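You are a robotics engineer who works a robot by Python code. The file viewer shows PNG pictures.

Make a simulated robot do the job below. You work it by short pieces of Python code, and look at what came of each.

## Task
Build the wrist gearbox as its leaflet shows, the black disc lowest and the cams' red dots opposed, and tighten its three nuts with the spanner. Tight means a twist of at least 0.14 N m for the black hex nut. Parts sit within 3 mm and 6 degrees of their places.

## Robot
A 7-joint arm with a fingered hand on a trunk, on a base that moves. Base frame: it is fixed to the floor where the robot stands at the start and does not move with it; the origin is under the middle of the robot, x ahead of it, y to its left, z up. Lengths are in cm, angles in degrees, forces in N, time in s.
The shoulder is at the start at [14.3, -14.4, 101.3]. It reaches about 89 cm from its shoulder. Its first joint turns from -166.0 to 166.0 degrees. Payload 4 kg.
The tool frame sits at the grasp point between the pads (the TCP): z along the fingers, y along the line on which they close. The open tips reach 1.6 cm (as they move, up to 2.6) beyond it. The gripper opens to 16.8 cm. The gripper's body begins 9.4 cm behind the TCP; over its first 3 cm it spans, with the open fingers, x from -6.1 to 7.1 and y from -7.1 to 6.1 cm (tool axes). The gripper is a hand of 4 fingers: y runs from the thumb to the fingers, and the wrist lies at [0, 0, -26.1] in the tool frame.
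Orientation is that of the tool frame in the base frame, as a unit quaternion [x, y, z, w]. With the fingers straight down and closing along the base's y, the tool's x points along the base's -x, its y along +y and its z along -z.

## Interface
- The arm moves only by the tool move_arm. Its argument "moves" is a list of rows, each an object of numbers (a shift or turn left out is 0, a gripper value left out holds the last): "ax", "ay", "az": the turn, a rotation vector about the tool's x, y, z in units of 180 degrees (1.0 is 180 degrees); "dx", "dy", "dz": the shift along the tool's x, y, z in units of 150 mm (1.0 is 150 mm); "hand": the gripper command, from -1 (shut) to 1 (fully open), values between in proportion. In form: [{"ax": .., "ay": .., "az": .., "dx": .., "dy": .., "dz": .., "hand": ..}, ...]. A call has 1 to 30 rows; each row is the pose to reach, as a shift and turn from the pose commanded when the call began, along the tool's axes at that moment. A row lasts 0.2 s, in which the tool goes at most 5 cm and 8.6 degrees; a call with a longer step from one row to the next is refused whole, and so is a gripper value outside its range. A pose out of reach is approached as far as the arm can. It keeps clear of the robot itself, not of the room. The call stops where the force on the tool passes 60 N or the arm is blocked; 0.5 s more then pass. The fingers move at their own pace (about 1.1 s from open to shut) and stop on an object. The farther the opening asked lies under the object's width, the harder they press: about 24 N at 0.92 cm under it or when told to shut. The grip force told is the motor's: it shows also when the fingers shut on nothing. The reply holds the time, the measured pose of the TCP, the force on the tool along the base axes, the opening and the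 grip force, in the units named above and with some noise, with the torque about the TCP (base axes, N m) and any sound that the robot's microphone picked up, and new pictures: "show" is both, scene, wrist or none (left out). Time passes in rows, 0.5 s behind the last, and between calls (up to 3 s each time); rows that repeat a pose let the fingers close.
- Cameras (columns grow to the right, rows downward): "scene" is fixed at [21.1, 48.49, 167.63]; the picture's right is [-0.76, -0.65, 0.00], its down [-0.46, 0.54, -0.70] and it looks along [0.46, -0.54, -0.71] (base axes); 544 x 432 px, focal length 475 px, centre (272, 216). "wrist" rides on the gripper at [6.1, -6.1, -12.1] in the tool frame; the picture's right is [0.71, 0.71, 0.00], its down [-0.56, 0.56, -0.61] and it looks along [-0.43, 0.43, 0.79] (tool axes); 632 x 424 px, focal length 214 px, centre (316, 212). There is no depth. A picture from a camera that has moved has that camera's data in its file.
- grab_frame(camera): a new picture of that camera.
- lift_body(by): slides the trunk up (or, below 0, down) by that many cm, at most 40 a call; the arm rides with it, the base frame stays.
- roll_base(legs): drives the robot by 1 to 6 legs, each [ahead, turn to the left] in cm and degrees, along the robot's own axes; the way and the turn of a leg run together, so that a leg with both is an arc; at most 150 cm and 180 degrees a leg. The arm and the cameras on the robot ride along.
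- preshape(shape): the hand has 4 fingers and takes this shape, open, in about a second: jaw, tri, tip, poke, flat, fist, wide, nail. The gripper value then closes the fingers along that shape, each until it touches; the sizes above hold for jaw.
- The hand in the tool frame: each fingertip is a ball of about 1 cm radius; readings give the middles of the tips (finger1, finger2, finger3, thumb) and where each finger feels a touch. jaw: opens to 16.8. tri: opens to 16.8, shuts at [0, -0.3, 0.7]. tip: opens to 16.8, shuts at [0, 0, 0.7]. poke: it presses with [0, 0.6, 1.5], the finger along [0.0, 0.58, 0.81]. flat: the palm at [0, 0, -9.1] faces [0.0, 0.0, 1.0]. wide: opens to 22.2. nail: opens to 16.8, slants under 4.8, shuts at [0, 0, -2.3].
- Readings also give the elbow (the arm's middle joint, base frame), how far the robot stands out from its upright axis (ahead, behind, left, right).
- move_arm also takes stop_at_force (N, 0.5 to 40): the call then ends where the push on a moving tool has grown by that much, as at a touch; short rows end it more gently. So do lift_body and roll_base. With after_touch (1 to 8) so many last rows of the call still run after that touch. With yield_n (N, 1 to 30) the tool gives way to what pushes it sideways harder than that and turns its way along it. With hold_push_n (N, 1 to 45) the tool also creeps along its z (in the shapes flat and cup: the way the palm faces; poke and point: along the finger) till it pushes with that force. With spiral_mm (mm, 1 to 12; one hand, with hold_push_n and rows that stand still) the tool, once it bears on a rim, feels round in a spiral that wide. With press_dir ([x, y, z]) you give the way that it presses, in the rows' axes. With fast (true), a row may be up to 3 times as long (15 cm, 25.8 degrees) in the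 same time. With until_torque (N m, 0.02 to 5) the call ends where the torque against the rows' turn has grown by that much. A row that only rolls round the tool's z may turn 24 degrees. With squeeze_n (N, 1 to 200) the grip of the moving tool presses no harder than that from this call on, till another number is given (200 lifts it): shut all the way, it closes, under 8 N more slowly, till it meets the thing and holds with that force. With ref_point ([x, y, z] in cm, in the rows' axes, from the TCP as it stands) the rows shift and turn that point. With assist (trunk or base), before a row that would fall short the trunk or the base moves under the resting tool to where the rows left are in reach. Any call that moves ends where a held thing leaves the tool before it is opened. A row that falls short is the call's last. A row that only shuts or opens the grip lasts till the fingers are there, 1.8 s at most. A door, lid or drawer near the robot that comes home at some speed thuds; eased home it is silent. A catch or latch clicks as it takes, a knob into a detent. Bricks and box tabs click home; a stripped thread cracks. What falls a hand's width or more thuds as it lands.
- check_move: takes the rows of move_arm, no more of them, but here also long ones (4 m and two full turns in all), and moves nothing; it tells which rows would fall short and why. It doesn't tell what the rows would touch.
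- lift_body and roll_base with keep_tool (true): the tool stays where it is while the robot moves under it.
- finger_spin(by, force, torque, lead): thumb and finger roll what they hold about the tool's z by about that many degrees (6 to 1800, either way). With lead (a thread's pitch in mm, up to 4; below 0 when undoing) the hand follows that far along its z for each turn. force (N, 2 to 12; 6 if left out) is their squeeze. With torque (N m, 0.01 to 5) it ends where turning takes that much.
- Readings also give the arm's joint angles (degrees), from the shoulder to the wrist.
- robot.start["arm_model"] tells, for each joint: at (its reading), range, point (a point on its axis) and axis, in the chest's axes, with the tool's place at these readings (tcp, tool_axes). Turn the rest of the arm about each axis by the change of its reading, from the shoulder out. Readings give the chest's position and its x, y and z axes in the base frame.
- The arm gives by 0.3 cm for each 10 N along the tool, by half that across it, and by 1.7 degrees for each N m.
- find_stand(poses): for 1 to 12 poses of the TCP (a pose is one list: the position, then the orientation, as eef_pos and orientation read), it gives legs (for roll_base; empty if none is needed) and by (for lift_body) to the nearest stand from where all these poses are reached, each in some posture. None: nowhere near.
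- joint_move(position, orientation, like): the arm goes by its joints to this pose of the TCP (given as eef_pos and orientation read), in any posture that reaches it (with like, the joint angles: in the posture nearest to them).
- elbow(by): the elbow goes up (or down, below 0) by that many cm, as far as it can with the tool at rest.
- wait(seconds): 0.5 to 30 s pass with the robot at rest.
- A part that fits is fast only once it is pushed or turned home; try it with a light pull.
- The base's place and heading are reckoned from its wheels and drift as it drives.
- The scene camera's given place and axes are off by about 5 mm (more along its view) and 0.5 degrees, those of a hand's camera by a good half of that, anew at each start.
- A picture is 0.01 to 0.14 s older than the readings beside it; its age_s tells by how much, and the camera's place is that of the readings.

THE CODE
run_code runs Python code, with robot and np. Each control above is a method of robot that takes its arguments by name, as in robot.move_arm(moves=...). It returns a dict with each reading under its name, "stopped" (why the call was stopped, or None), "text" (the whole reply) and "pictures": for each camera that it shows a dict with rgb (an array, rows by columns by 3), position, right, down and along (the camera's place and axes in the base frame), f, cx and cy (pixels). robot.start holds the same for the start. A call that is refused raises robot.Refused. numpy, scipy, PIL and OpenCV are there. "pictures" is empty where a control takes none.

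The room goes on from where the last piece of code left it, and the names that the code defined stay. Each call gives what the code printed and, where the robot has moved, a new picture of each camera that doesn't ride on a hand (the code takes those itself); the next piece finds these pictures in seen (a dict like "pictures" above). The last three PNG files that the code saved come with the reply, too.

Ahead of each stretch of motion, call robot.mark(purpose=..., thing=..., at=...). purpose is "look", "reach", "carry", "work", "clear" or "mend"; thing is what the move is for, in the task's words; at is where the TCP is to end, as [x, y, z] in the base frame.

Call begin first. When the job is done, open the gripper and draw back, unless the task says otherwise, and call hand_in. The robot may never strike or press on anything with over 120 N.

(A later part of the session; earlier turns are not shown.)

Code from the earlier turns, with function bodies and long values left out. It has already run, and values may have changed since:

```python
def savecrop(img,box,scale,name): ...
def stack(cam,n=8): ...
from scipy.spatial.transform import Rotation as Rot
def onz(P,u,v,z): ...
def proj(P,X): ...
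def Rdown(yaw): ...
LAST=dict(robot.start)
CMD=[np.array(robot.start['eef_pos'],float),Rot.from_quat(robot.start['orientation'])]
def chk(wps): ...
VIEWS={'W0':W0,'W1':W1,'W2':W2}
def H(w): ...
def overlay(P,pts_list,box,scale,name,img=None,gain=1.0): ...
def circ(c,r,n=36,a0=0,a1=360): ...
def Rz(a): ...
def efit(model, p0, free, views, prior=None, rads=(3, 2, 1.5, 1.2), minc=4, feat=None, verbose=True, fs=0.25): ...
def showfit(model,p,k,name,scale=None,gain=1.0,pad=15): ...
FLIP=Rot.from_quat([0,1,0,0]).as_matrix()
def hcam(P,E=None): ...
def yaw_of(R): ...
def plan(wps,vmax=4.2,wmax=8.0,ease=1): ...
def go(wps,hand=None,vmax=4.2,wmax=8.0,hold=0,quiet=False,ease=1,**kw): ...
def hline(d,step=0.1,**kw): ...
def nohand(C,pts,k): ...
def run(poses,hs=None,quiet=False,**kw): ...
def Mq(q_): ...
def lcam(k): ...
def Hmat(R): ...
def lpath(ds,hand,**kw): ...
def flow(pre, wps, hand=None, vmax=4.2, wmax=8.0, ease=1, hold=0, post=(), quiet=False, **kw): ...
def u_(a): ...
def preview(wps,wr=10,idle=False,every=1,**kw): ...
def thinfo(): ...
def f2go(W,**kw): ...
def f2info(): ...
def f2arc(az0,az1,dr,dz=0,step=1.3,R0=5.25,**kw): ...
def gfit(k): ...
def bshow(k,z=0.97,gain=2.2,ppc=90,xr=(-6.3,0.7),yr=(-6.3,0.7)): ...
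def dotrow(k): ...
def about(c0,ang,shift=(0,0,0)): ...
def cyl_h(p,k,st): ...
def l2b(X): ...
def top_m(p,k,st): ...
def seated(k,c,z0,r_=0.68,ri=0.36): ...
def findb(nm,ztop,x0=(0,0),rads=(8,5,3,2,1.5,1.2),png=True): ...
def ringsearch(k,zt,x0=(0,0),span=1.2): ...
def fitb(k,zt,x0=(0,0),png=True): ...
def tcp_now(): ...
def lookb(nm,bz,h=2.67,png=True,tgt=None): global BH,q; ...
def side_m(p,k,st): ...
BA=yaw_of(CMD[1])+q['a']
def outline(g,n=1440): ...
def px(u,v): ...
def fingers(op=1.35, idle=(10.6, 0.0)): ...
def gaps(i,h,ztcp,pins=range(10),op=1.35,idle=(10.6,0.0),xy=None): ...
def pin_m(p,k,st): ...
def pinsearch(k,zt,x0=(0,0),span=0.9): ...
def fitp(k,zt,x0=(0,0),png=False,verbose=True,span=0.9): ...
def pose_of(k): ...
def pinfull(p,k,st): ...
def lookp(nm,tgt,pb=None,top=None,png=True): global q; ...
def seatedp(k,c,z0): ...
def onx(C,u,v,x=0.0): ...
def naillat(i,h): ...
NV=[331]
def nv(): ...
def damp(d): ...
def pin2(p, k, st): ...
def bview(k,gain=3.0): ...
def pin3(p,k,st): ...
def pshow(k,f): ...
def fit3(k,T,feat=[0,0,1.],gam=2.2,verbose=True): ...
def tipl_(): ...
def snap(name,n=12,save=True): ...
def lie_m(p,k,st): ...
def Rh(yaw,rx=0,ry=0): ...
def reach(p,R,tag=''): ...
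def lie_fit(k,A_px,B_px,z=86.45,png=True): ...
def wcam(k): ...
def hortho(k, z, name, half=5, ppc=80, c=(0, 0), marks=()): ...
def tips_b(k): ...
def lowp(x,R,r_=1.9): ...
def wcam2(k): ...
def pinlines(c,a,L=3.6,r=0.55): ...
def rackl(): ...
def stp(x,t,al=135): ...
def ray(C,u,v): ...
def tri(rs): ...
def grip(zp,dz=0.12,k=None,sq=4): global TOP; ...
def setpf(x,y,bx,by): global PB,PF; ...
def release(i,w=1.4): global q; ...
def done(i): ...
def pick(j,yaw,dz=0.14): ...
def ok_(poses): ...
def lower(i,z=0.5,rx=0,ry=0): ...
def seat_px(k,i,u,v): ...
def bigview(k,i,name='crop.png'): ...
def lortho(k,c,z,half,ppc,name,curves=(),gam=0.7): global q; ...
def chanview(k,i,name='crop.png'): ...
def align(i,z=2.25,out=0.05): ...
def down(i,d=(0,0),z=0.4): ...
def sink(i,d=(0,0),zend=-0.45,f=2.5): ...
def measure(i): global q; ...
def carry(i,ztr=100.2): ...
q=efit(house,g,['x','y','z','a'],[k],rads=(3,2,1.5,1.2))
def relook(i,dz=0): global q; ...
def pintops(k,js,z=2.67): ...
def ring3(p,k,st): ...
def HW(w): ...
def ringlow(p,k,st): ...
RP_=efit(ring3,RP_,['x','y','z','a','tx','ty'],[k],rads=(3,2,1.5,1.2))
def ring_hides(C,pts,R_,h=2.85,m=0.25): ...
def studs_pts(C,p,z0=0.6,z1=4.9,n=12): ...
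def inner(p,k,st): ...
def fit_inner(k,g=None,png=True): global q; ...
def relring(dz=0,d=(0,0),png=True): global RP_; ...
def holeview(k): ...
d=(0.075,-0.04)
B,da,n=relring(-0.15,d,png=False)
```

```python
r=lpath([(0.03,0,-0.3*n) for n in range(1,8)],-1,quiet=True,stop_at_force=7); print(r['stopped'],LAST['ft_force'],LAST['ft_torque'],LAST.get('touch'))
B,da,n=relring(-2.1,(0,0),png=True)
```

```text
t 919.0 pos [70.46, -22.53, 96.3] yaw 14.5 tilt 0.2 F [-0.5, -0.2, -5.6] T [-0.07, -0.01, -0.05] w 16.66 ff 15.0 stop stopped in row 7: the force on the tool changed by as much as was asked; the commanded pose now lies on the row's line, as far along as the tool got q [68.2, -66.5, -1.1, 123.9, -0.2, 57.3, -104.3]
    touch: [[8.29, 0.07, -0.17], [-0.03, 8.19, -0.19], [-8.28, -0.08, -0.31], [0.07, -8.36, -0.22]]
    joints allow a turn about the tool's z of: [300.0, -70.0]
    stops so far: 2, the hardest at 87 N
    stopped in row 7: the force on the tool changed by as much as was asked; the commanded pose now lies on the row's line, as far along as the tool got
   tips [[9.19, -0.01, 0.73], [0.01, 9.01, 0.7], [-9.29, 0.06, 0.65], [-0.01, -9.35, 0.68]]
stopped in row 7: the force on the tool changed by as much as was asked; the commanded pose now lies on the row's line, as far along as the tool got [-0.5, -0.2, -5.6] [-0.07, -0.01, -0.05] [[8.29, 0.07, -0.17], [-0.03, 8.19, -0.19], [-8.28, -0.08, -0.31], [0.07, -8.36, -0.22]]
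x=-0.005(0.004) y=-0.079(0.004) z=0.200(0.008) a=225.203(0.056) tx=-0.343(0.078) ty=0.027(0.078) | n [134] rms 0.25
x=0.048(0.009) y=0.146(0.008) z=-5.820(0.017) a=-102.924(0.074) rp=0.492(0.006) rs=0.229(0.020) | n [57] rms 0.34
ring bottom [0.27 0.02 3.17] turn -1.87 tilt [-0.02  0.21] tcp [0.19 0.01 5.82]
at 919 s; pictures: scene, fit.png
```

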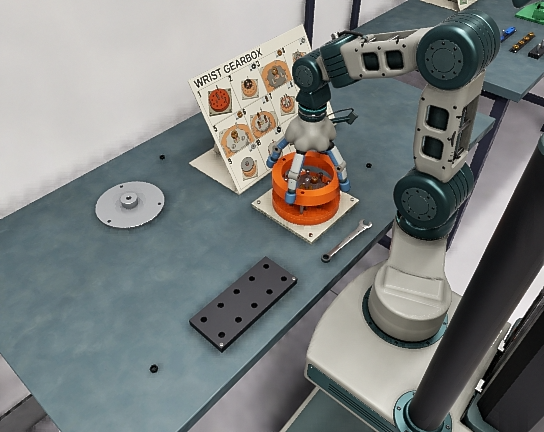

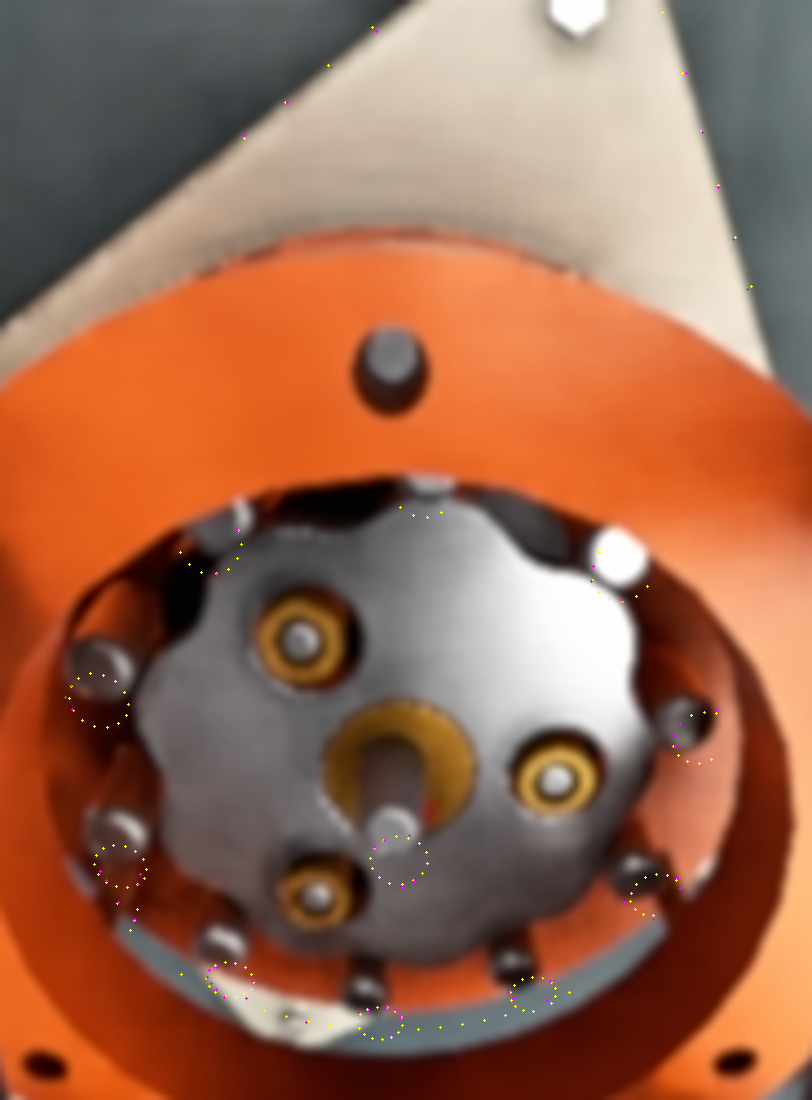

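```python
k='W%d'%NV[0]; B,da,n=fit_inner(k,None,png=False)
r=lpath([(0.0,0,-0.25*n) for n in range(1,9)],-1,quiet=True,stop_at_force=10); print(r['stopped'],LAST['ft_force'],LAST['ft_torque'],LAST.get('touch'),LAST['eef_pos'])
k=nv(); snap(k,12,save=False); RP_=efit(ring3,RP_,['x','y','z','a','tx','ty'],[k],rads=(2,1.5,1.2)); B,da,n=fit_inner(k)
```

```text
x=0.022(0.006) y=-0.036(0.006) z=-6.509(0.010) a=-104.922(0.054) rp=0.513(0.005) rs=0.398(0.018) | n [144] rms 0.31
ring bottom [ 0.07 -0.    3.86] turn 0.13 tilt [-0.24  0.07] tcp [-0.02 -0.02  6.51]
None [0.1, -0.1, -7.7] [-0.01, 0.01, -0.01] [[8.26, 0.04, -0.18], [0.04, 8.27, -0.16], [-8.34, 0.0, -0.16], [0.0, -8.44, -0.3]] [70.41, -22.62, 94.26]
x=0.001(0.004) y=-0.060(0.005) z=0.112(0.010) a=225.658(0.066) tx=-0.189(0.085) ty=-0.334(0.089) | n [124] rms 0.27
x=0.061(0.006) y=-0.037(0.006) z=-4.426(0.010) a=-104.723(0.040) rp=0.539(0.004) rs=0.383(0.008) | n [124] rms 0.30
ring bottom [ 0.05 -0.03  1.69] turn 0.38 tilt [ 0.11 -0.23] tcp [-0.   -0.06  4.43]
at 921 s; pictures: scene, fit.png
```

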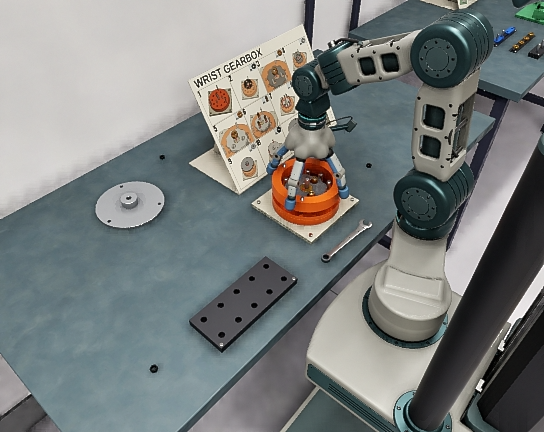

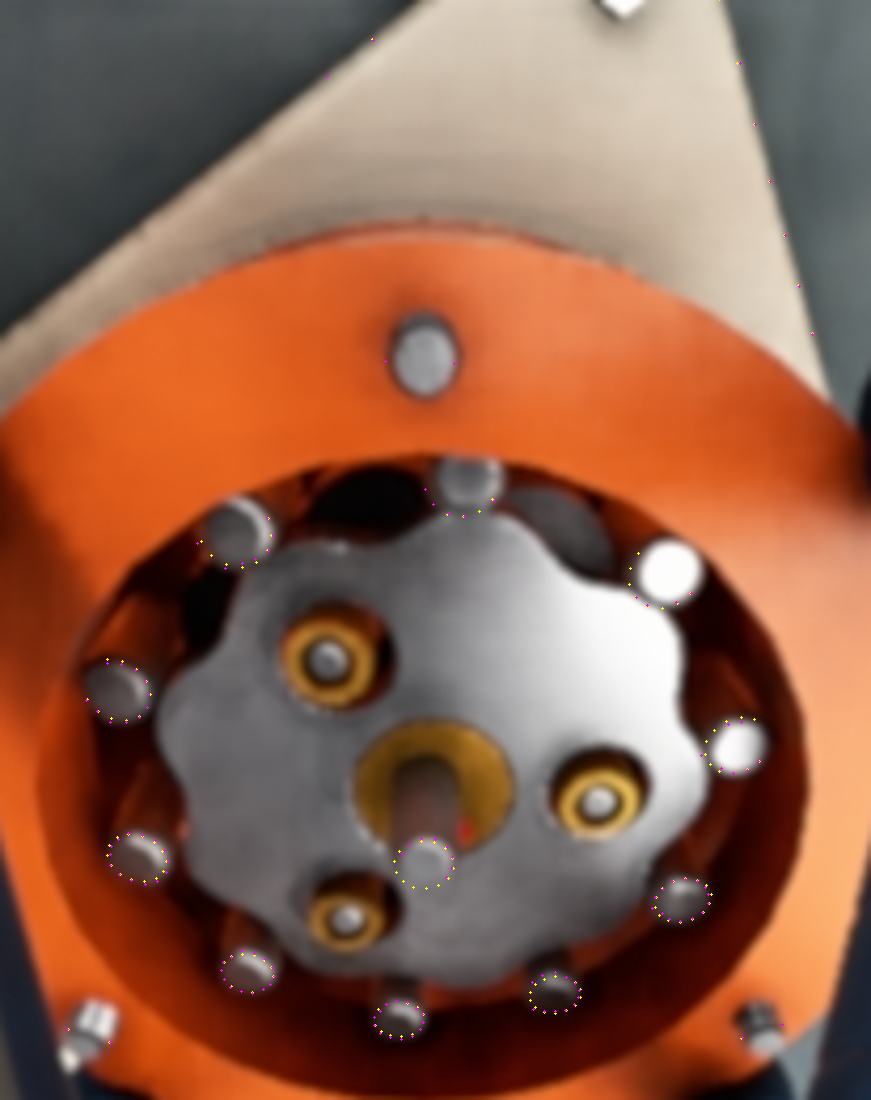

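```python
r=lpath([(0,0,z) for z in (-0.35,-0.7,-1.05,-1.3,-1.5,-1.65,-1.8,-1.92,-2.04,-2.16)],-1,quiet=True,stop_at_force=9); print(r['stopped'],LAST['ft_force'],LAST['ft_torque'],LAST.get('touch'),LAST['eef_pos'])
k=nv(); snap(k,12,save=False); RP_=efit(ring3,RP_,['x','y','z','a','tx','ty'],[k],rads=(2,1.5,1.2)); B,da,n=fit_inner(k)
```

```text
t 923.1 pos [70.46, -22.35, 93.24] yaw 13.8 tilt 1.0 F [-0.6, 3.9, 4.3] T [0.46, 0.11, -0.52] w 16.55 ff 14.6 stop stopped in row 7: the force on the tool changed by as much as was asked; the commanded pose now lies on the row's line, as far along as the tool got q [68.4, -65.8, 2.5, 126.7, -1.7, 50.8, -103.4]
    touch: [[8.42, -0.01, 0.28], [0.07, 7.87, 0.39], [-8.26, -0.04, 0.29], [0.05, -8.67, 0.19]]
    joints allow a turn about the tool's z of: [300.0, -70.0]
    stops so far: 2, the hardest at 87 N
    stopped in row 7: the force on the tool changed by as much as was asked; the commanded pose now lies on the row's line, as far along as the tool got
   tips [[8.76, -0.01, 0.77], [-0.01, 8.39, 1.03], [-8.55, 0.0, 0.89], [0.06, -9.11, 0.7]]
stopped in row 7: the force on the tool changed by as much as was asked; the commanded pose now lies on the row's line, as far along as the tool got [-0.6, 3.9, 4.3] [0.46, 0.11, -0.52] [[8.42, -0.01, 0.28], [0.07, 7.87, 0.39], [-8.26, -0.04, 0.29], [0.05, -8.67, 0.19]] [70.46, -22.35, 93.24]
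x=-0.003(0.006) y=0.011(0.006) z=0.056(0.015) a=226.375(0.059) tx=-1.091(0.144) ty=-0.577(0.148) | n [53] rms 0.30
x=-0.076(0.005) y=-0.232(0.005) z=-3.359(0.009) a=-104.236(0.031) rp=0.522(0.004) rs=0.324(0.005) | n [126] rms 0.29
ring bottom [-0.2   0.05  0.57] turn 0.61 tilt [ 0.11 -0.7 ] tcp [-0.18  0.02  3.36]
at 923 s; pictures: scene, fit.png
```

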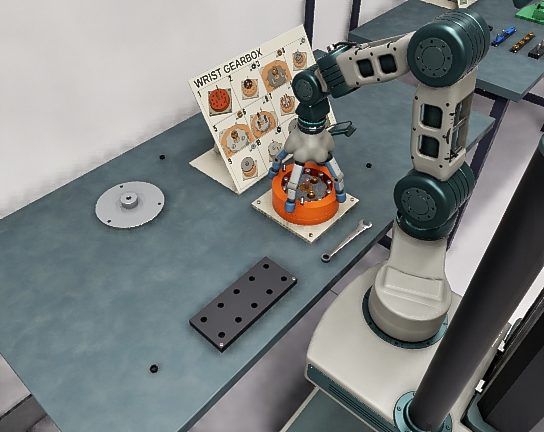

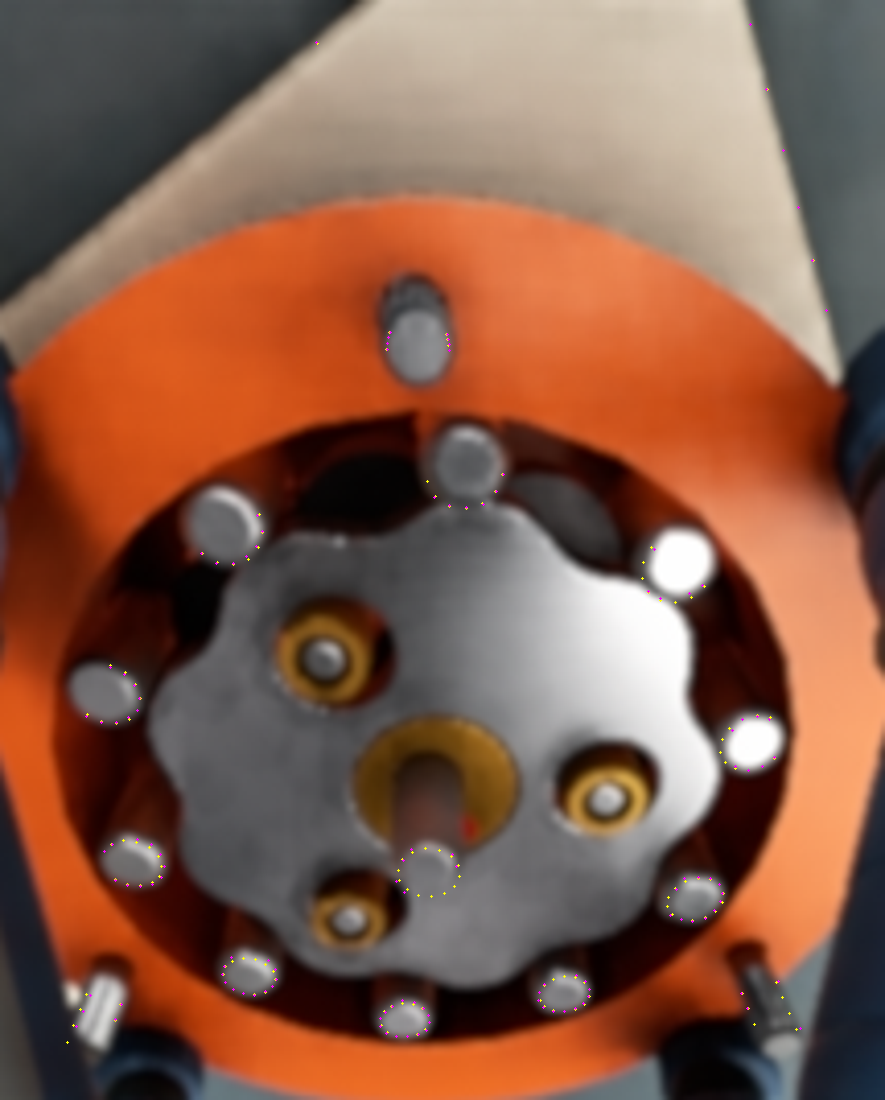

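```python
robot.mark(purpose='clear',thing='ring',at=[70.6,-22.7,99])
p0=CMD[0].copy(); R0=Rdown(yaw_of(CMD[1]))
r=run([(p0,CMD[1]),(p0+[0,0,0.3],R0),(p0+[0,0,1.5],R0),(p0+[0,0,3.3],R0)],[HW(18.5)]*4,squeeze_n=200)
k=nv(); snap(k,16)
R2_=efit(ring3,dict(RP_,x=0,y=0,z=2.85+89.82-tcp_now()[2],tx=0,ty=0,a=225.3),['x','y','z','a'],[k],rads=(5,3,2)); RP_=efit(ring3,R2_,['x','y','z','a','tx','ty'],[k],rads=(1.5,1.2)); B,da,n=fit_inner(k,png=False)
S=stack('scene',8); savecrop(S['rgb'],(250,150,365,245),8,'sc.png')
```

```text
t 925.9 pos [70.56, -22.49, 95.95] yaw 14.4 tilt 0.8 F [0.9, 1.2, 0.5] T [-0.01, 0.05, 0.02] w 18.33 ff 0.1 stop None q [67.1, -66.6, -1.7, 125.1, 1.4, 56.4, -104.2]
    joints allow a turn about the tool's z of: [300.0, -70.0]
    stops so far: 2, the hardest at 87 N
   tips [[10.21, -0.02, 0.12], [0.06, 10.19, 0.15], [-10.16, -0.02, 0.14], [-0.05, -10.21, 0.18]]
x=-0.105(0.004) y=-0.153(0.004) z=-3.165(0.007) a=224.903(0.071) | n [175] rms 0.35
x=-0.127(0.005) y=-0.159(0.005) z=-3.219(0.009) a=224.958(0.069) tx=0.546(0.100) ty=-0.873(0.102) | n [164] rms 0.29
x=-0.048(0.005) y=-0.042(0.005) z=-6.179(0.011) a=-104.607(0.029) rp=0.538(0.003) rs=0.328(0.005) | n [159] rms 0.27
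ring bottom [ 0.1  -0.01  0.11] turn -0.43 tilt [-0.03 -0.92] tcp [-0.14  0.01  6.18]
at 926 s; pictures: scene, wrist.png, sc.png
```

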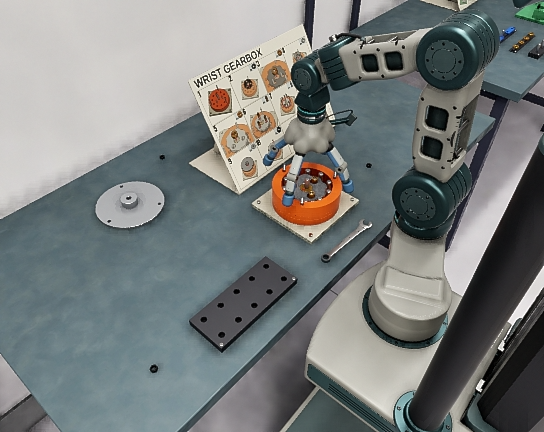

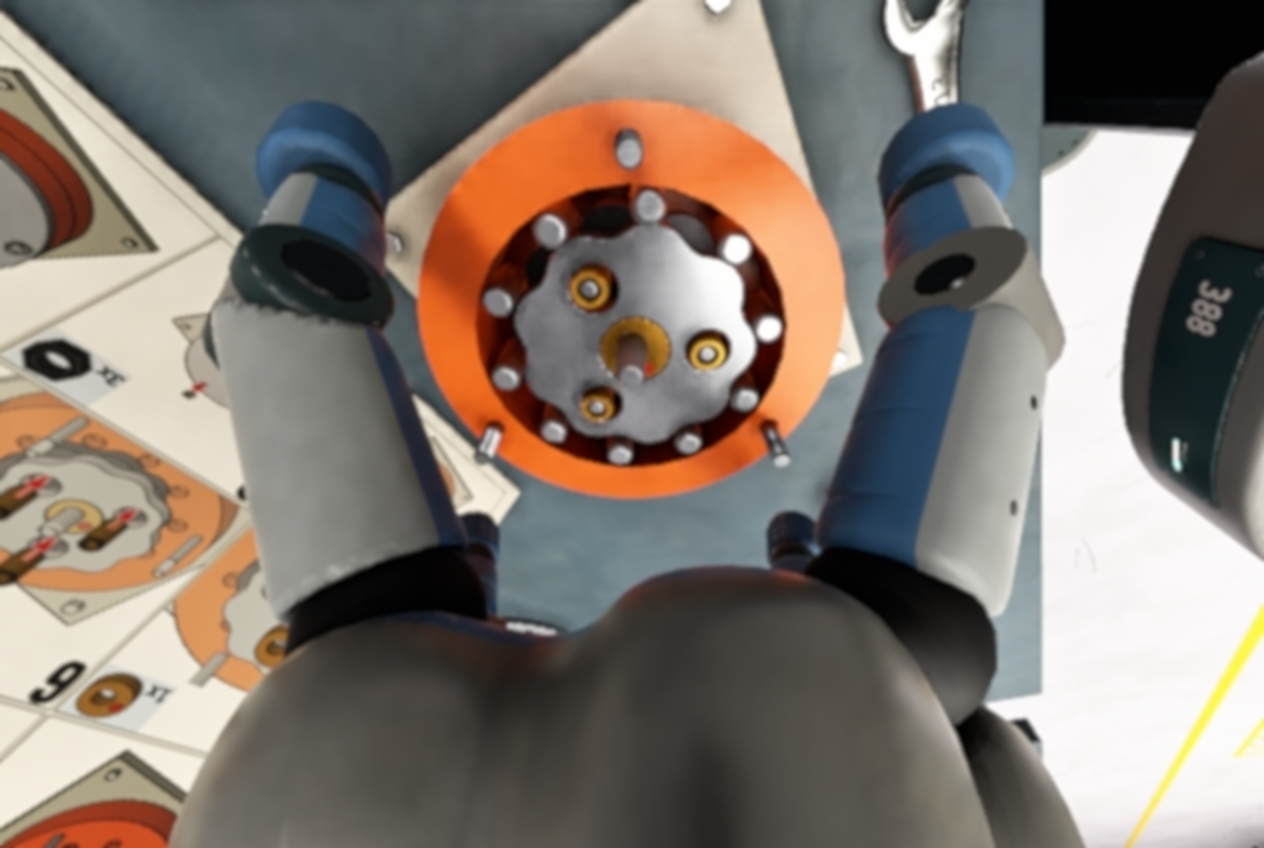

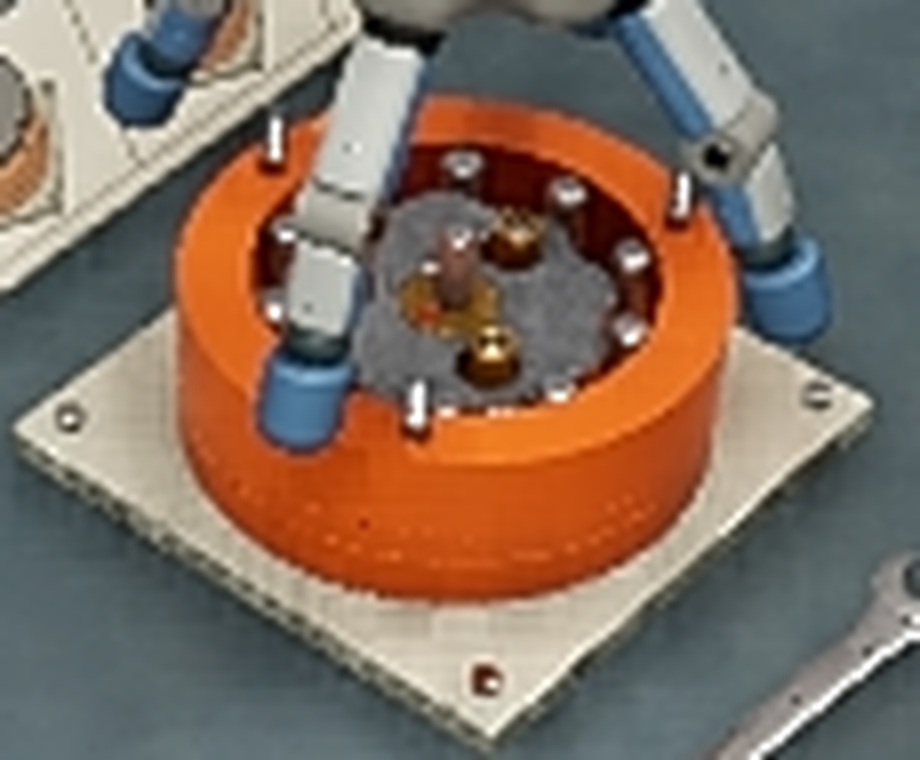

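```python
CV=np.array([101.7,6.6,86.55]); CY=-4.2
wps=[(np.array([71.5,-19,99.3]),Rdown(13.5)),(np.array([77,-6,99]),Rdown(9)),(np.array([93,4.5,96]),Rdown(0)),(CV+[0,0,6.5],Rdown(CY))]
preview(wps,wr=9,vmax=4.6,every=2); r=chk(plan(wps,4.6)+[(CV+[0,0,1.5],Rdown(CY))])
```

```text
[ 71.  -20.7  97.9] [  67.  -69.   -2.  122.   -0.   61. -100.] e 0.00 clr 12.1 knuckle wall 40.1 low 100.1
[ 74.  -13.2  99.2] [ 67. -82.   6. 110.  -0.  65. -85.] e 0.00 clr 10.2 knuckle wall 37.1 low 101.4
[78.  -5.8 98.8] [ 67. -90.  19.  93.  -0.  68. -74.] e 0.00 clr 10.1 knuckle wall 33.0 low 101.0
[84.8 -0.9 97.5] [ 67. -92.  40.  63.  -0.  77. -68.] e 0.00 clr 7.3 knuckle wall 26.1 low 99.7
[91.9  3.6 96.1] [ 57. -82.  68.  15.   0.  97. -63.] e 0.01 clr 8.4 knuckle wall 18.9 low 98.3
[99.7  6.1 93.7] [ 28. -49.  70.  15.   0.  95. -64.] e 0.01 clr 11.6 cam wall 11.2 low 95.9
every row is in reach
fingertips at the last pose, as now bent (base frame): [[91.1, 7.4, 86.9], [101.9, 16.9, 86.7], [111.4, 6.2, 86.9], [100.7, -3.4, 87.1]]
at 926 s; pictures: scene
```

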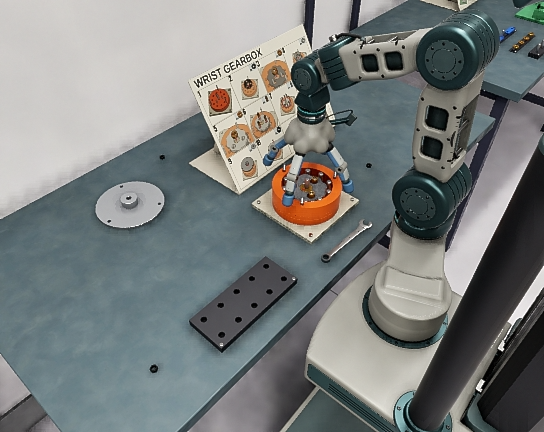

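```python
robot.mark(purpose='reach',thing='cover',at=[101.7,6.6,88.4])
p0=CMD[0].copy(); pre=[(p0+[0,0,1.2],CMD[1]),(p0+[0.2,0.8,2.6],CMD[1])]
r=flow(pre,wps,hand=lambda i,n:None if i<2 else HW(7.0),vmax=4.6); print(LAST['fingertips'])
k=nv(); snap(k,12)
```

```text
t 929.0 pos [101.09, 6.83, 92.09] yaw -3.4 tilt 1.0 F [0.0, -0.3, 0.5] T [0.05, -0.02, -0.02] w 6.89 ff 0.1 stop None q [7.9, -25.2, 56.7, 43.9, 5.2, 79.9, -72.6]
    joints allow a turn about the tool's z of: [250.0, -100.0]
    stops so far: 2, the hardest at 87 N
[[4.44, 0.02, 0.69], [0.06, 4.39, 0.72], [-4.31, 0.02, 0.72], [0.05, -4.4, 0.71]]
at 929 s; pictures: scene, wrist.png
```

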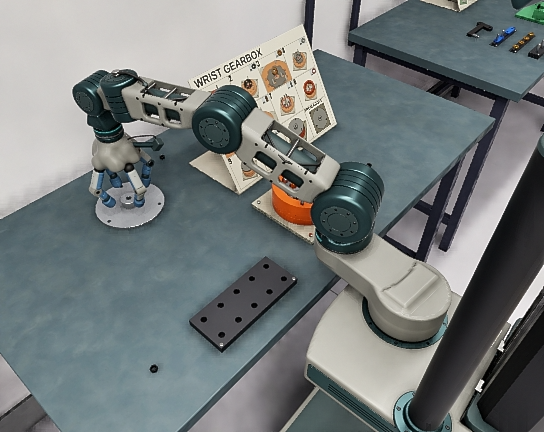

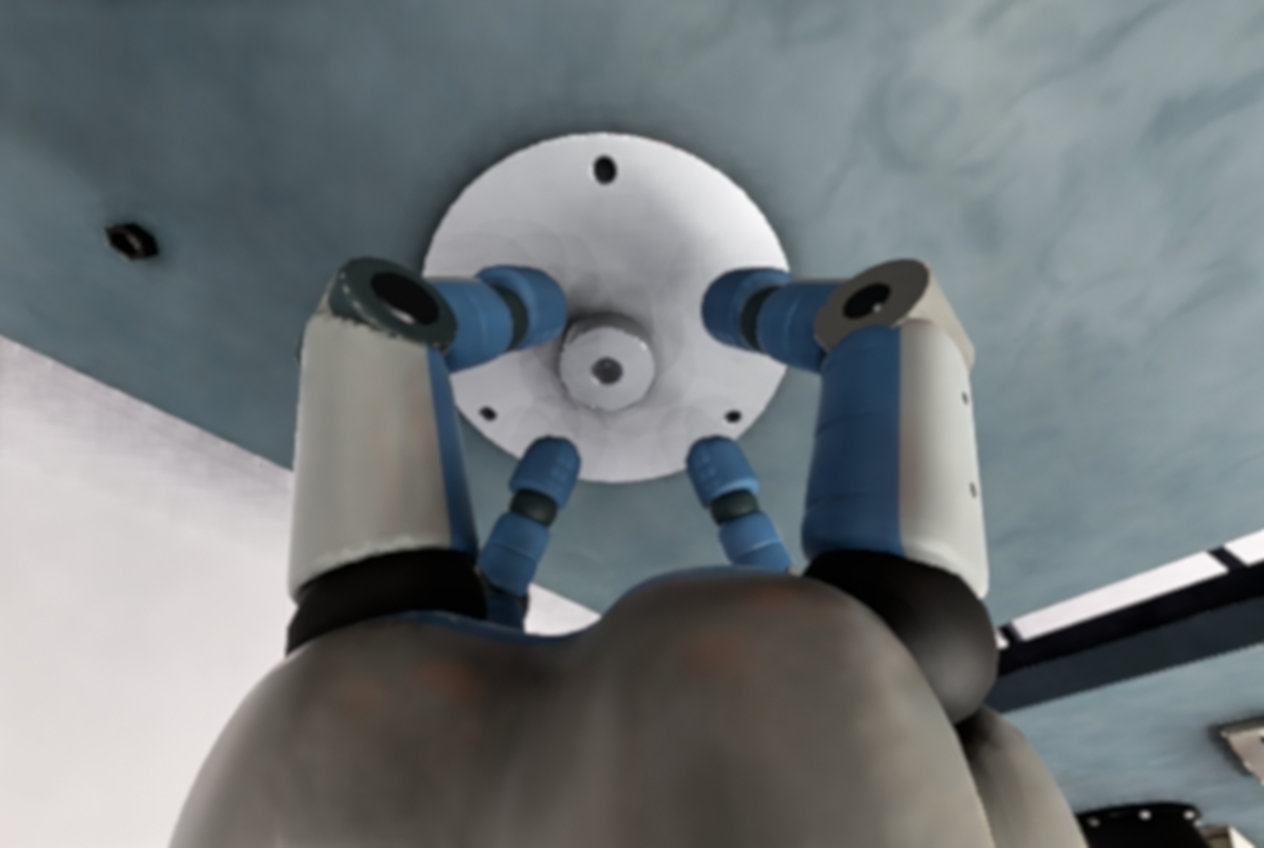

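```python
g=robot.grab_frame(camera='wrist'); print({a:g[a] for a in g if a in ('t','eef_pos','joint angles')}, VIEWS[k]['position'], g['pictures']['wrist']['position'])
def cov3(p,k,st):
    C=hcam(VIEWS[k]); L=[circ((0,0,0),p['Ro'],72)]+[circ(u_(120*j)*p['Rh'],p['rh'],12) for j in range(3)]+[circ((0,0,p['hk']),p['rk'],36),circ((0,0,p['hk']),p['rc'],12),circ((0,0,0),p['rk'],14,-60,60)]
    M=Mq(p); pts=np.vstack([l[0] for l in L])@M.T+[p['x'],p['y'],p['z']]; tan=np.vstack([l[1] for l in L])@M.T
    if st is None: st=nohand(C,pts,k)
    return C,pts,tan,st,st
C=hcam(VIEWS[k]); z0=86.55-tcp_now()[2]; hs=np.array([onz(C,u/2,v/2,z0) for u,v in ((604,169),(488,413),(733,415))]); c0=hs.mean(0); print(c0,np.linalg.norm(hs-c0,axis=1),tcp_now())
CP=efit(cov3,dict(x=c0[0],y=c0[1],z=z0,a=np.degrees(np.arctan2(*(hs[0]-c0)[[1,0]])),tx=0,ty=0,Ro=8.26,Rh=7.165,rh=0.36,hk=1.8,rk=2.0,rc=0.6),['x','y','z','a','hk','rk'],[k],rads=(5,3,2))
CP=efit(cov3,CP,['x','y','z','a','Rh','rh','hk','rk','rc','tx','ty'],[k],rads=(1.5,1.2)); showfit(cov3,CP,k,'fit.png'); print(z0)
savecrop(255*(VIEWS[k]['rgb']/255.)**0.6,(45,102,87,138),20,'crop.png')
```

```text
{} [ 94.69   1.52 104.27] [ 94.69   1.52 104.27]
[ 1.35 -0.16 -5.62] [7.28 7.28 7.29] [101.18   6.98  92.17]
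x=1.264(0.005) y=-0.197(0.004) z=-5.272(0.011) a=-135.704(0.077) hk=1.637(0.018) rk=1.992(0.006) | n [142] rms 0.27
x=1.268(0.005) y=-0.206(0.004) z=-5.309(0.014) a=-135.694(0.063) Rh=7.163(0.010) rh=0.387(0.006) hk=1.716(0.026) rk=1.980(0.007) rc=0.629(0.009) tx=0.654(0.124) ty=-0.368(0.130) | n [141] rms 0.22
-5.615000000000009
at 929 s; pictures: fit.png, crop.png
```

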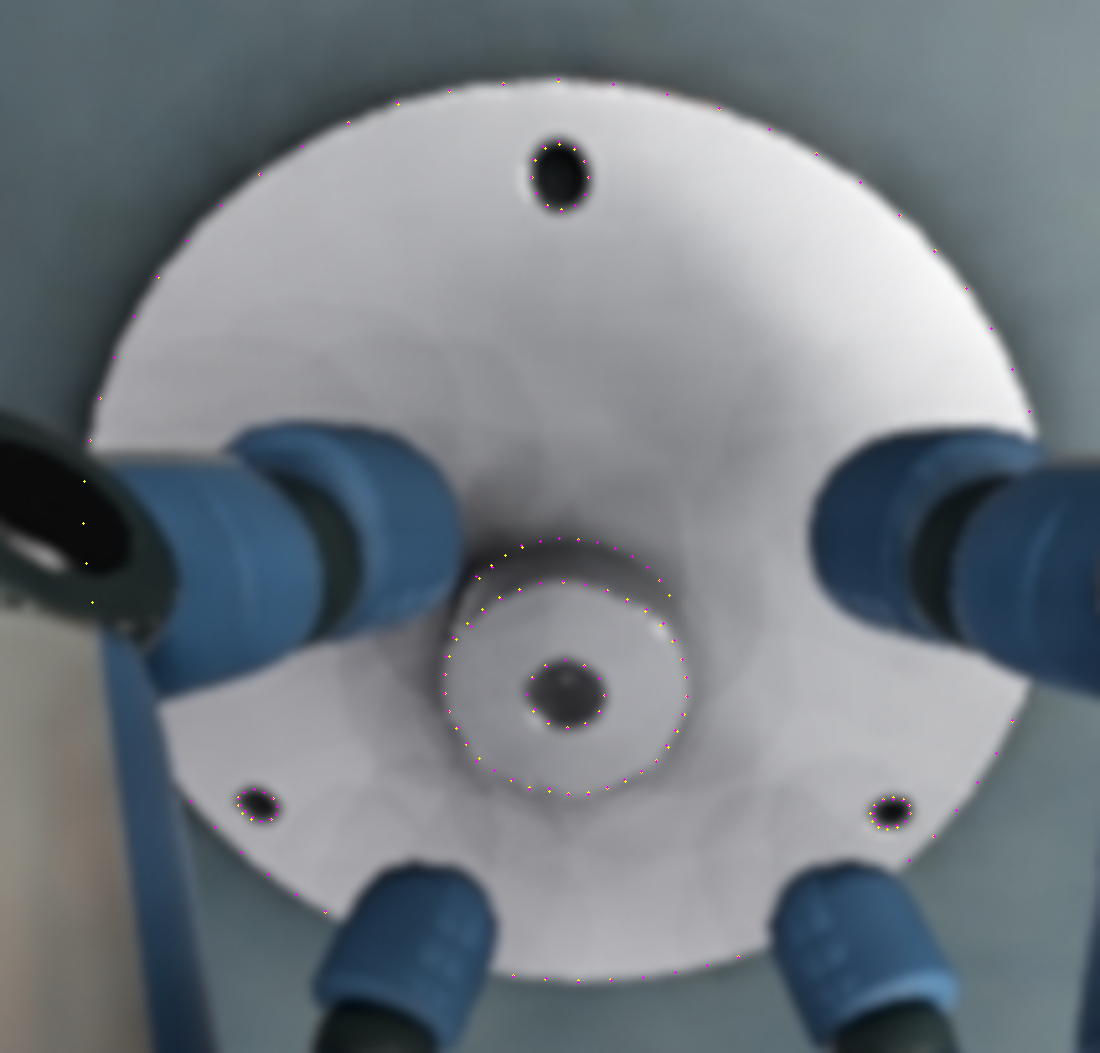

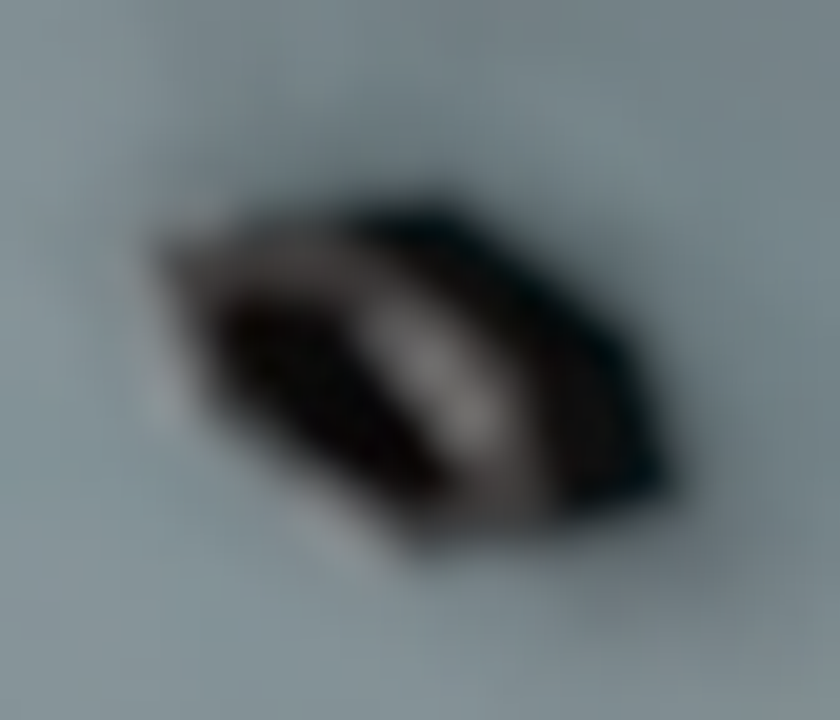

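```python
print(LAST['text']); print(CMD[0],yaw_of(CMD[1]))
def nutm(p,k,st):
    C=hcam(VIEWS[k]); M=Rot.from_rotvec(np.radians([p.get('tx',0),p.get('ty',0),0])).as_matrix()@Rz(p['a']); c=np.array([p['x'],p['y'],p['z']]); R_=p['af']/np.sqrt(3)
    V=np.array([u_(60*j)*R_ for j in range(7)]); o=M.T@(C['position']-c); P_=[];T_=[]
    front=[(o-(V[j]+V[j+1])/2)@u_(60*j+30)>0 for j in range(6)]
    if st is None: st=dict(front=front)
    for j in range(6):
        s=np.linspace(0.2,0.8,4)[:,None]; e=V[j]*(1-s)+V[j+1]*s
        P_.append(e+([0,0,0] if st['front'][j] else [0,0,p['h']])); T_.append(np.tile((V[j+1]-V[j])/R_,(4,1)))
        if st['front'][j]!=st['front'][j-1]: P_.append(V[j]+np.linspace(0.3,0.7,3)[:,None]*[0,0,p['h']]); T_.append(np.tile([0,0,1.],(3,1)))
    pts=np.vstack(P_)@M.T+c
    if 'ok' not in st: st['ok']=nohand(C,pts,k)
    return C,pts,np.vstack(T_)@M.T,st['ok'],st
C=hcam(VIEWS[k]); zb=CP['z']-0.6-0.2; X=onz(C,45+410/20,102+380/20,zb+0.3); print(X)
for a0 in (0,20,40):
    N3=efit(nutm,dict(x=X[0],y=X[1],z=zb,a=a0,af=1.3,h=0.65),['x','y','a','af','h'],[k],rads=(4,3,2,1.5,1.2))
```

```text
t: 929.0
eef_pos: [101.09, 6.83, 92.09]
orientation: [0.03, 1.0, -0.009, -0.001]
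ft_force: [0.0, -0.3, 0.5]
ft_torque: [0.05, -0.02, -0.02]
grip_width: 6.89
finger_force: 0.1
shape: wide
fingertips: [[4.44, 0.02, 0.69], [0.06, 4.39, 0.72], [-4.31, 0.02, 0.72], [0.05, -4.4, 0.71]]
joint angles: [7.9, -25.2, 56.7, 43.9, 5.2, 79.9, -72.6]
elbow: [73.72, -1.3, 119.97]
joints allow a turn about the tool's z of: [250.0, -100.0]
trunk travel left (down, up): [-56.9, 2.1]
robot x, y, heading: [28.71, -7.7, 1.8]
stands out: [81.5, 26.3, 26.7, 26.7]
chest position: [28.72, -7.7, 108.37]
chest axes: [[0.9996, 0.0299, 0.0002], [-0.0299, 0.9996, 0.0002], [-0.0001, -0.0002, 1.0]]
stops so far: 2, the hardest at 87 N
[101.7    6.6   93.05] -4.2
[ 11.36 -16.88  -5.81]
x=11.326(0.013) y=-16.842(0.009) a=22.120(1.601) af=1.211(0.015) h=0.525(0.022) | n [30] rms 0.15
x=11.326(0.013) y=-16.842(0.009) a=22.128(1.600) af=1.211(0.015) h=0.524(0.022) | n [30] rms 0.15
x=11.326(0.013) y=-16.842(0.009) a=22.163(1.591) af=1.212(0.015) h=0.524(0.022) | n [30] rms 0.15
at 929 s; pictures: none, as the robot has not moved
```

```python
def hmove(d,rot=(0,0,0),n=None,hand=None,first=0.0,**kw):
    # shift d and turn rot (deg) along the hand's own axes (z up), from the commanded pose
    Hm=Hmat(CMD[1]); d=np.asarray(d,float); p1=CMD[0]+Hm@d; R1=Rot.from_matrix(Hm@Rot.from_rotvec(np.radians(rot)).as_matrix()@FLIP)
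    wps=[(CMD[0]+Hm@(d*[1,1,first]),R1),(p1,R1)] if first else [(p1,R1)]
    return go(wps,hand=hand,**kw)
r=hmove((CP['x'],CP['y']-0.05,CP['z']+2.5),(0.6,-0.35,-0.7),first=0.55,vmax=1.0,hand=HW(6.0))
def fitcov(z=None,free=('x','y','z','a','tx','ty'),g=None,png=True):
    global CP
    k=nv(); snap(k,12,save=False); g=dict(CP,**(g or {}))
    g=efit(cov3,g,['x','y','z','a'],[k],rads=(6,4,3,2),verbose=False); CP=efit(cov3,g,list(free),[k],rads=(1.5,1.2))
    if png: showfit(cov3,CP,k,'fit.png')
    return k
k=fitcov(g=dict(x=0,y=0.05,z=-2.5,a=225,tx=0,ty=0))
```

```text
t 930.6 pos [102.46, 6.47, 89.27] yaw -4.0 tilt 0.8 F [0.4, 0.1, 0.0] T [-0.01, -0.01, -0.01] w 5.91 ff 0.1 stop None q [7.5, -23.5, 60.4, 42.4, 2.7, 76.6, -71.0]
    joints allow a turn about the tool's z of: [250.0, -100.0]
    stops so far: 2, the hardest at 87 N
x=-0.095(0.004) y=0.023(0.004) z=-2.643(0.007) a=224.891(0.068) tx=-0.029(0.082) ty=0.602(0.085) | n [136] rms 0.25
at 931 s; pictures: scene, fit.png
```

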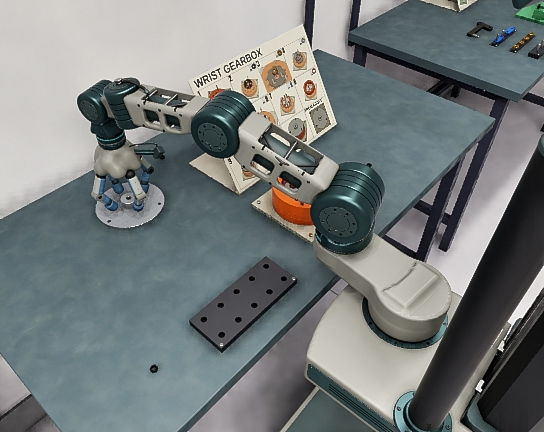

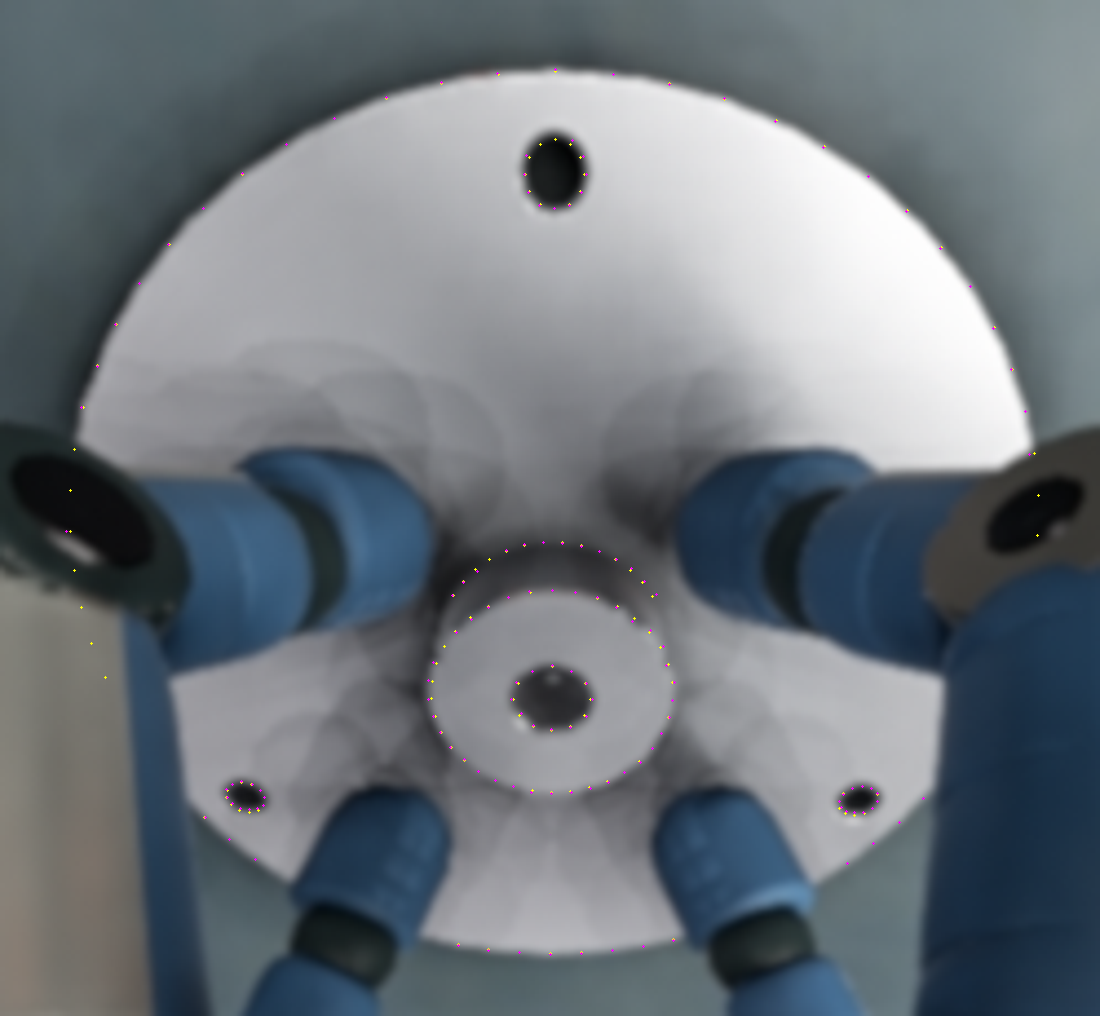

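```python
R1=Rot.from_matrix(Hmat(CMD[1])@Rot.from_rotvec(np.radians([0,0.5,0])).as_matrix()@FLIP)
r=hline((-0.05,0,-1.0),step=0.12,R=R1,hand=HW(5.2),stop_at_force=2.0); print(LAST['fingertips'])
p0=CMD[0].copy(); R0=CMD[1]
r=run([(p0,R0)]*2,[-1,-1],squeeze_n=15)
T_=LAST.get('touch'); assert T_ and all(T_)
robot.mark(purpose='carry',thing='cover',at=[70.65,-22.76,95.3])
r=run([(p0+[0,0,0.5],R0),(p0+[0,0,1.3],R0),(p0+[0,0,2.4],R0)],[-1]*3)
k=fitcov(g=dict(z=-1.85))
```

```text
t 932.9 pos [102.62, 6.42, 88.54] yaw -4.1 tilt 0.4 F [-0.4, -0.3, 0.4] T [-0.01, -0.01, 0.0] w 5.26 ff 0.1 stop stopped in row 9: the force on the tool changed by as much as was asked; the commanded pose now lies on the row's line, as far along as the tool got q [6.7, -21.9, 62.0, 41.0, 1.5, 77.1, -70.5]
    touch: [-, -, [-3.69, 0.35, 1.81], -]
    joints allow a turn about the tool's z of: [250.0, -100.0]
    stops so far: 2, the hardest at 87 N
    stopped in row 9: the force on the tool changed by as much as was asked; the commanded pose now lies on the row's line, as far along as the tool got
[[3.43, 0.02, 0.61], [0.0, 3.48, 0.57], [-3.55, 0.07, 0.68], [0.03, -3.45, 0.74]]
t 934.3 pos [102.6, 6.41, 88.52] yaw -4.1 tilt 0.4 F [0.6, -1.0, 0.0] T [0.02, -0.04, 0.02] w 3.51 ff 10.6 stop None q [6.7, -22.0, 61.9, 41.1, 1.6, 77.1, -70.5]
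    mean force: [0.22, -0.57, 0.97]
    touch: [[2.02, 0.01, 0.58], [-0.1, 1.98, 0.75], [-1.76, 0.07, 0.63], [0.04, -1.84, 0.54]]
    joints allow a turn about the tool's z of: [250.0, -100.0]
    stops so far: 2, the hardest at 87 N
   tips [[2.79, 0.08, 0.63], [-0.05, 2.59, 0.62], [-2.45, -0.03, 0.57], [-0.01, -2.63, 0.55]]
t 935.4 pos [102.52, 6.48, 90.92] yaw -4.1 tilt 0.4 F [0.7, -0.7, -5.2] T [0.0, 0.0, 0.02] w 3.54 ff 15.1 stop None q [5.2, -20.2, 60.6, 38.8, 2.1, 80.7, -71.4]
    touch: [[2.12, 0.03, 0.57], [-0.01, 2.0, 0.59], [-1.8, 0.03, 0.56], [0.04, -1.84, 0.57]]
    joints allow a turn about the tool's z of: [280.0, -100.0]
    stops so far: 2, the hardest at 87 N
   tips [[2.79, 0.08, 0.63], [-0.05, 2.59, 0.62], [-2.45, -0.03, 0.57], [-0.01, -2.63, 0.55]]
x=-0.147(0.004) y=0.142(0.004) z=-1.888(0.008) a=224.917(0.075) tx=-0.185(0.097) ty=-0.468(0.098) | n [91] rms 0.25
at 935 s; pictures: scene, fit.png
```

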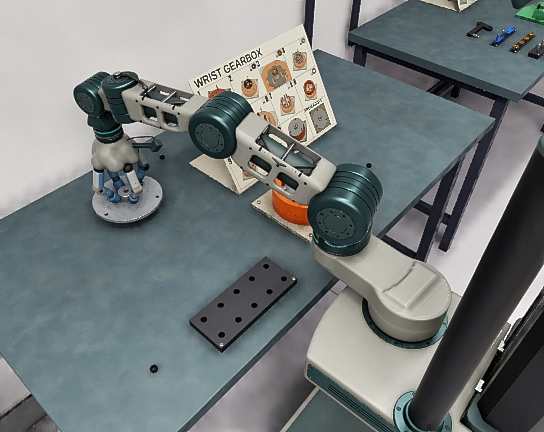

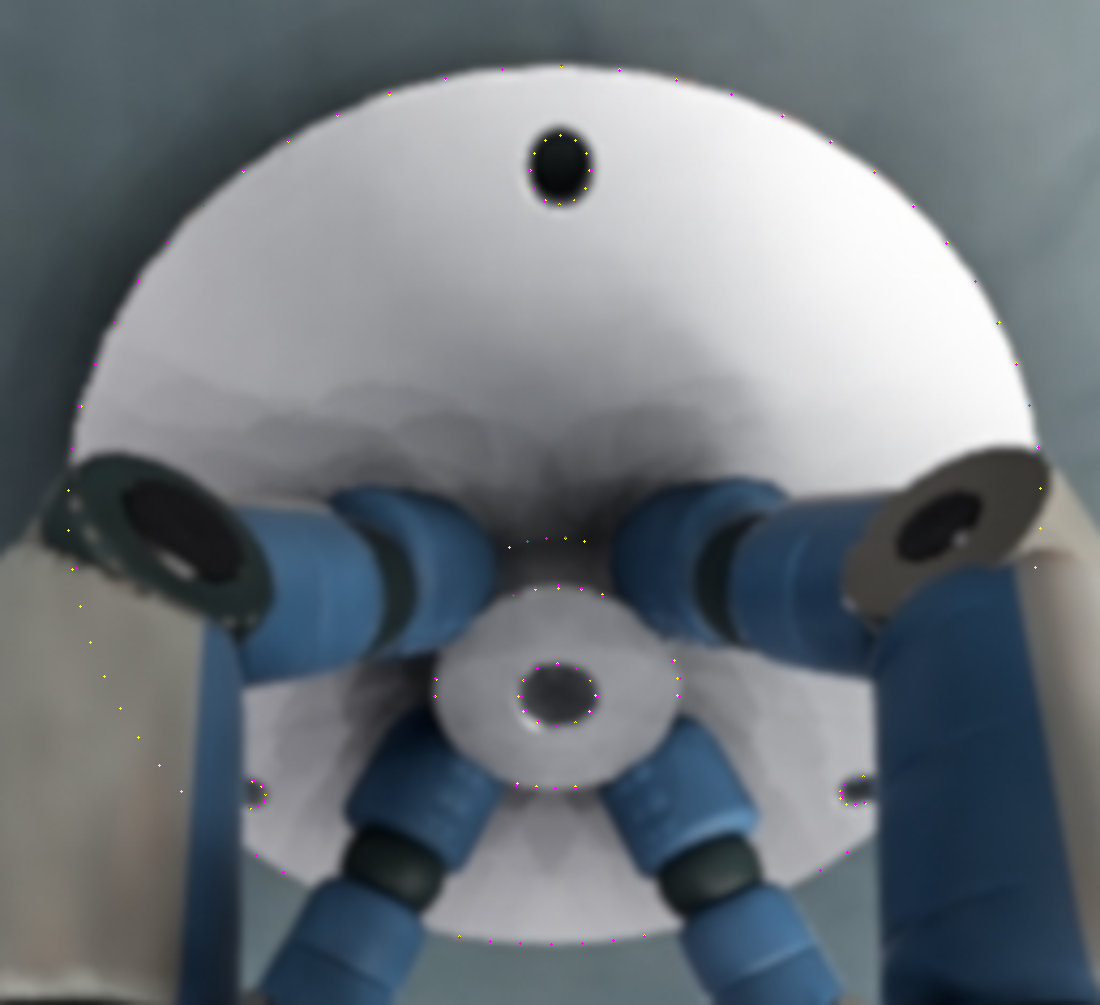

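```python
TH=0.68
hov=l2b(np.array([-0.15,-0.1,5.38+0.9+TH-CP['z']])); yawP=105+BA-(CP['a']-225); hov=hov-Rz(yawP)@[CP['x'],CP['y'],0]; print(hov,yawP)
wps=[(np.array([97,6,95.5]),Rdown(-3)),(np.array([84,1.5,99.3]),Rdown(3)),(np.array([74.5,-9,99.3]),Rdown(9)),(hov+[0.3,1.5,0.3],Rdown(yawP-0.5)),(hov,Rdown(yawP))]
r=go(wps,hand=-1,vmax=3.6,wmax=6); print(LAST.get('touch'))
k=fitcov(); savecrop(VIEWS[k]['rgb'],(0,0,632,424),2,'wrist.png')
```

```text
[ 70.73 -22.71  98.67] 14.375050112254456
t 938.8 pos [70.62, -22.76, 98.69] yaw 14.6 tilt 0.4 F [0.6, 0.5, -4.8] T [-0.01, 0.02, 0.01] w 3.54 ff 15.2 stop None q [65.3, -62.5, -5.1, 122.7, -0.1, 62.0, -105.6]
    touch: [[2.11, 0.08, 0.63], [0.0, 2.08, 0.6], [-1.87, -0.01, 0.53], [-0.03, -1.99, 0.65]]
    joints allow a turn about the tool's z of: [300.0, -70.0]
    stops so far: 2, the hardest at 87 N
[[2.11, 0.08, 0.63], [0.0, 2.08, 0.6], [-1.87, -0.01, 0.53], [-0.03, -1.99, 0.65]]
x=-0.106(0.004) y=0.177(0.005) z=-1.931(0.009) a=225.009(0.078) tx=-0.110(0.102) ty=-0.002(0.100) | n [89] rms 0.28
at 939 s; pictures: scene, fit.png, wrist.png
```

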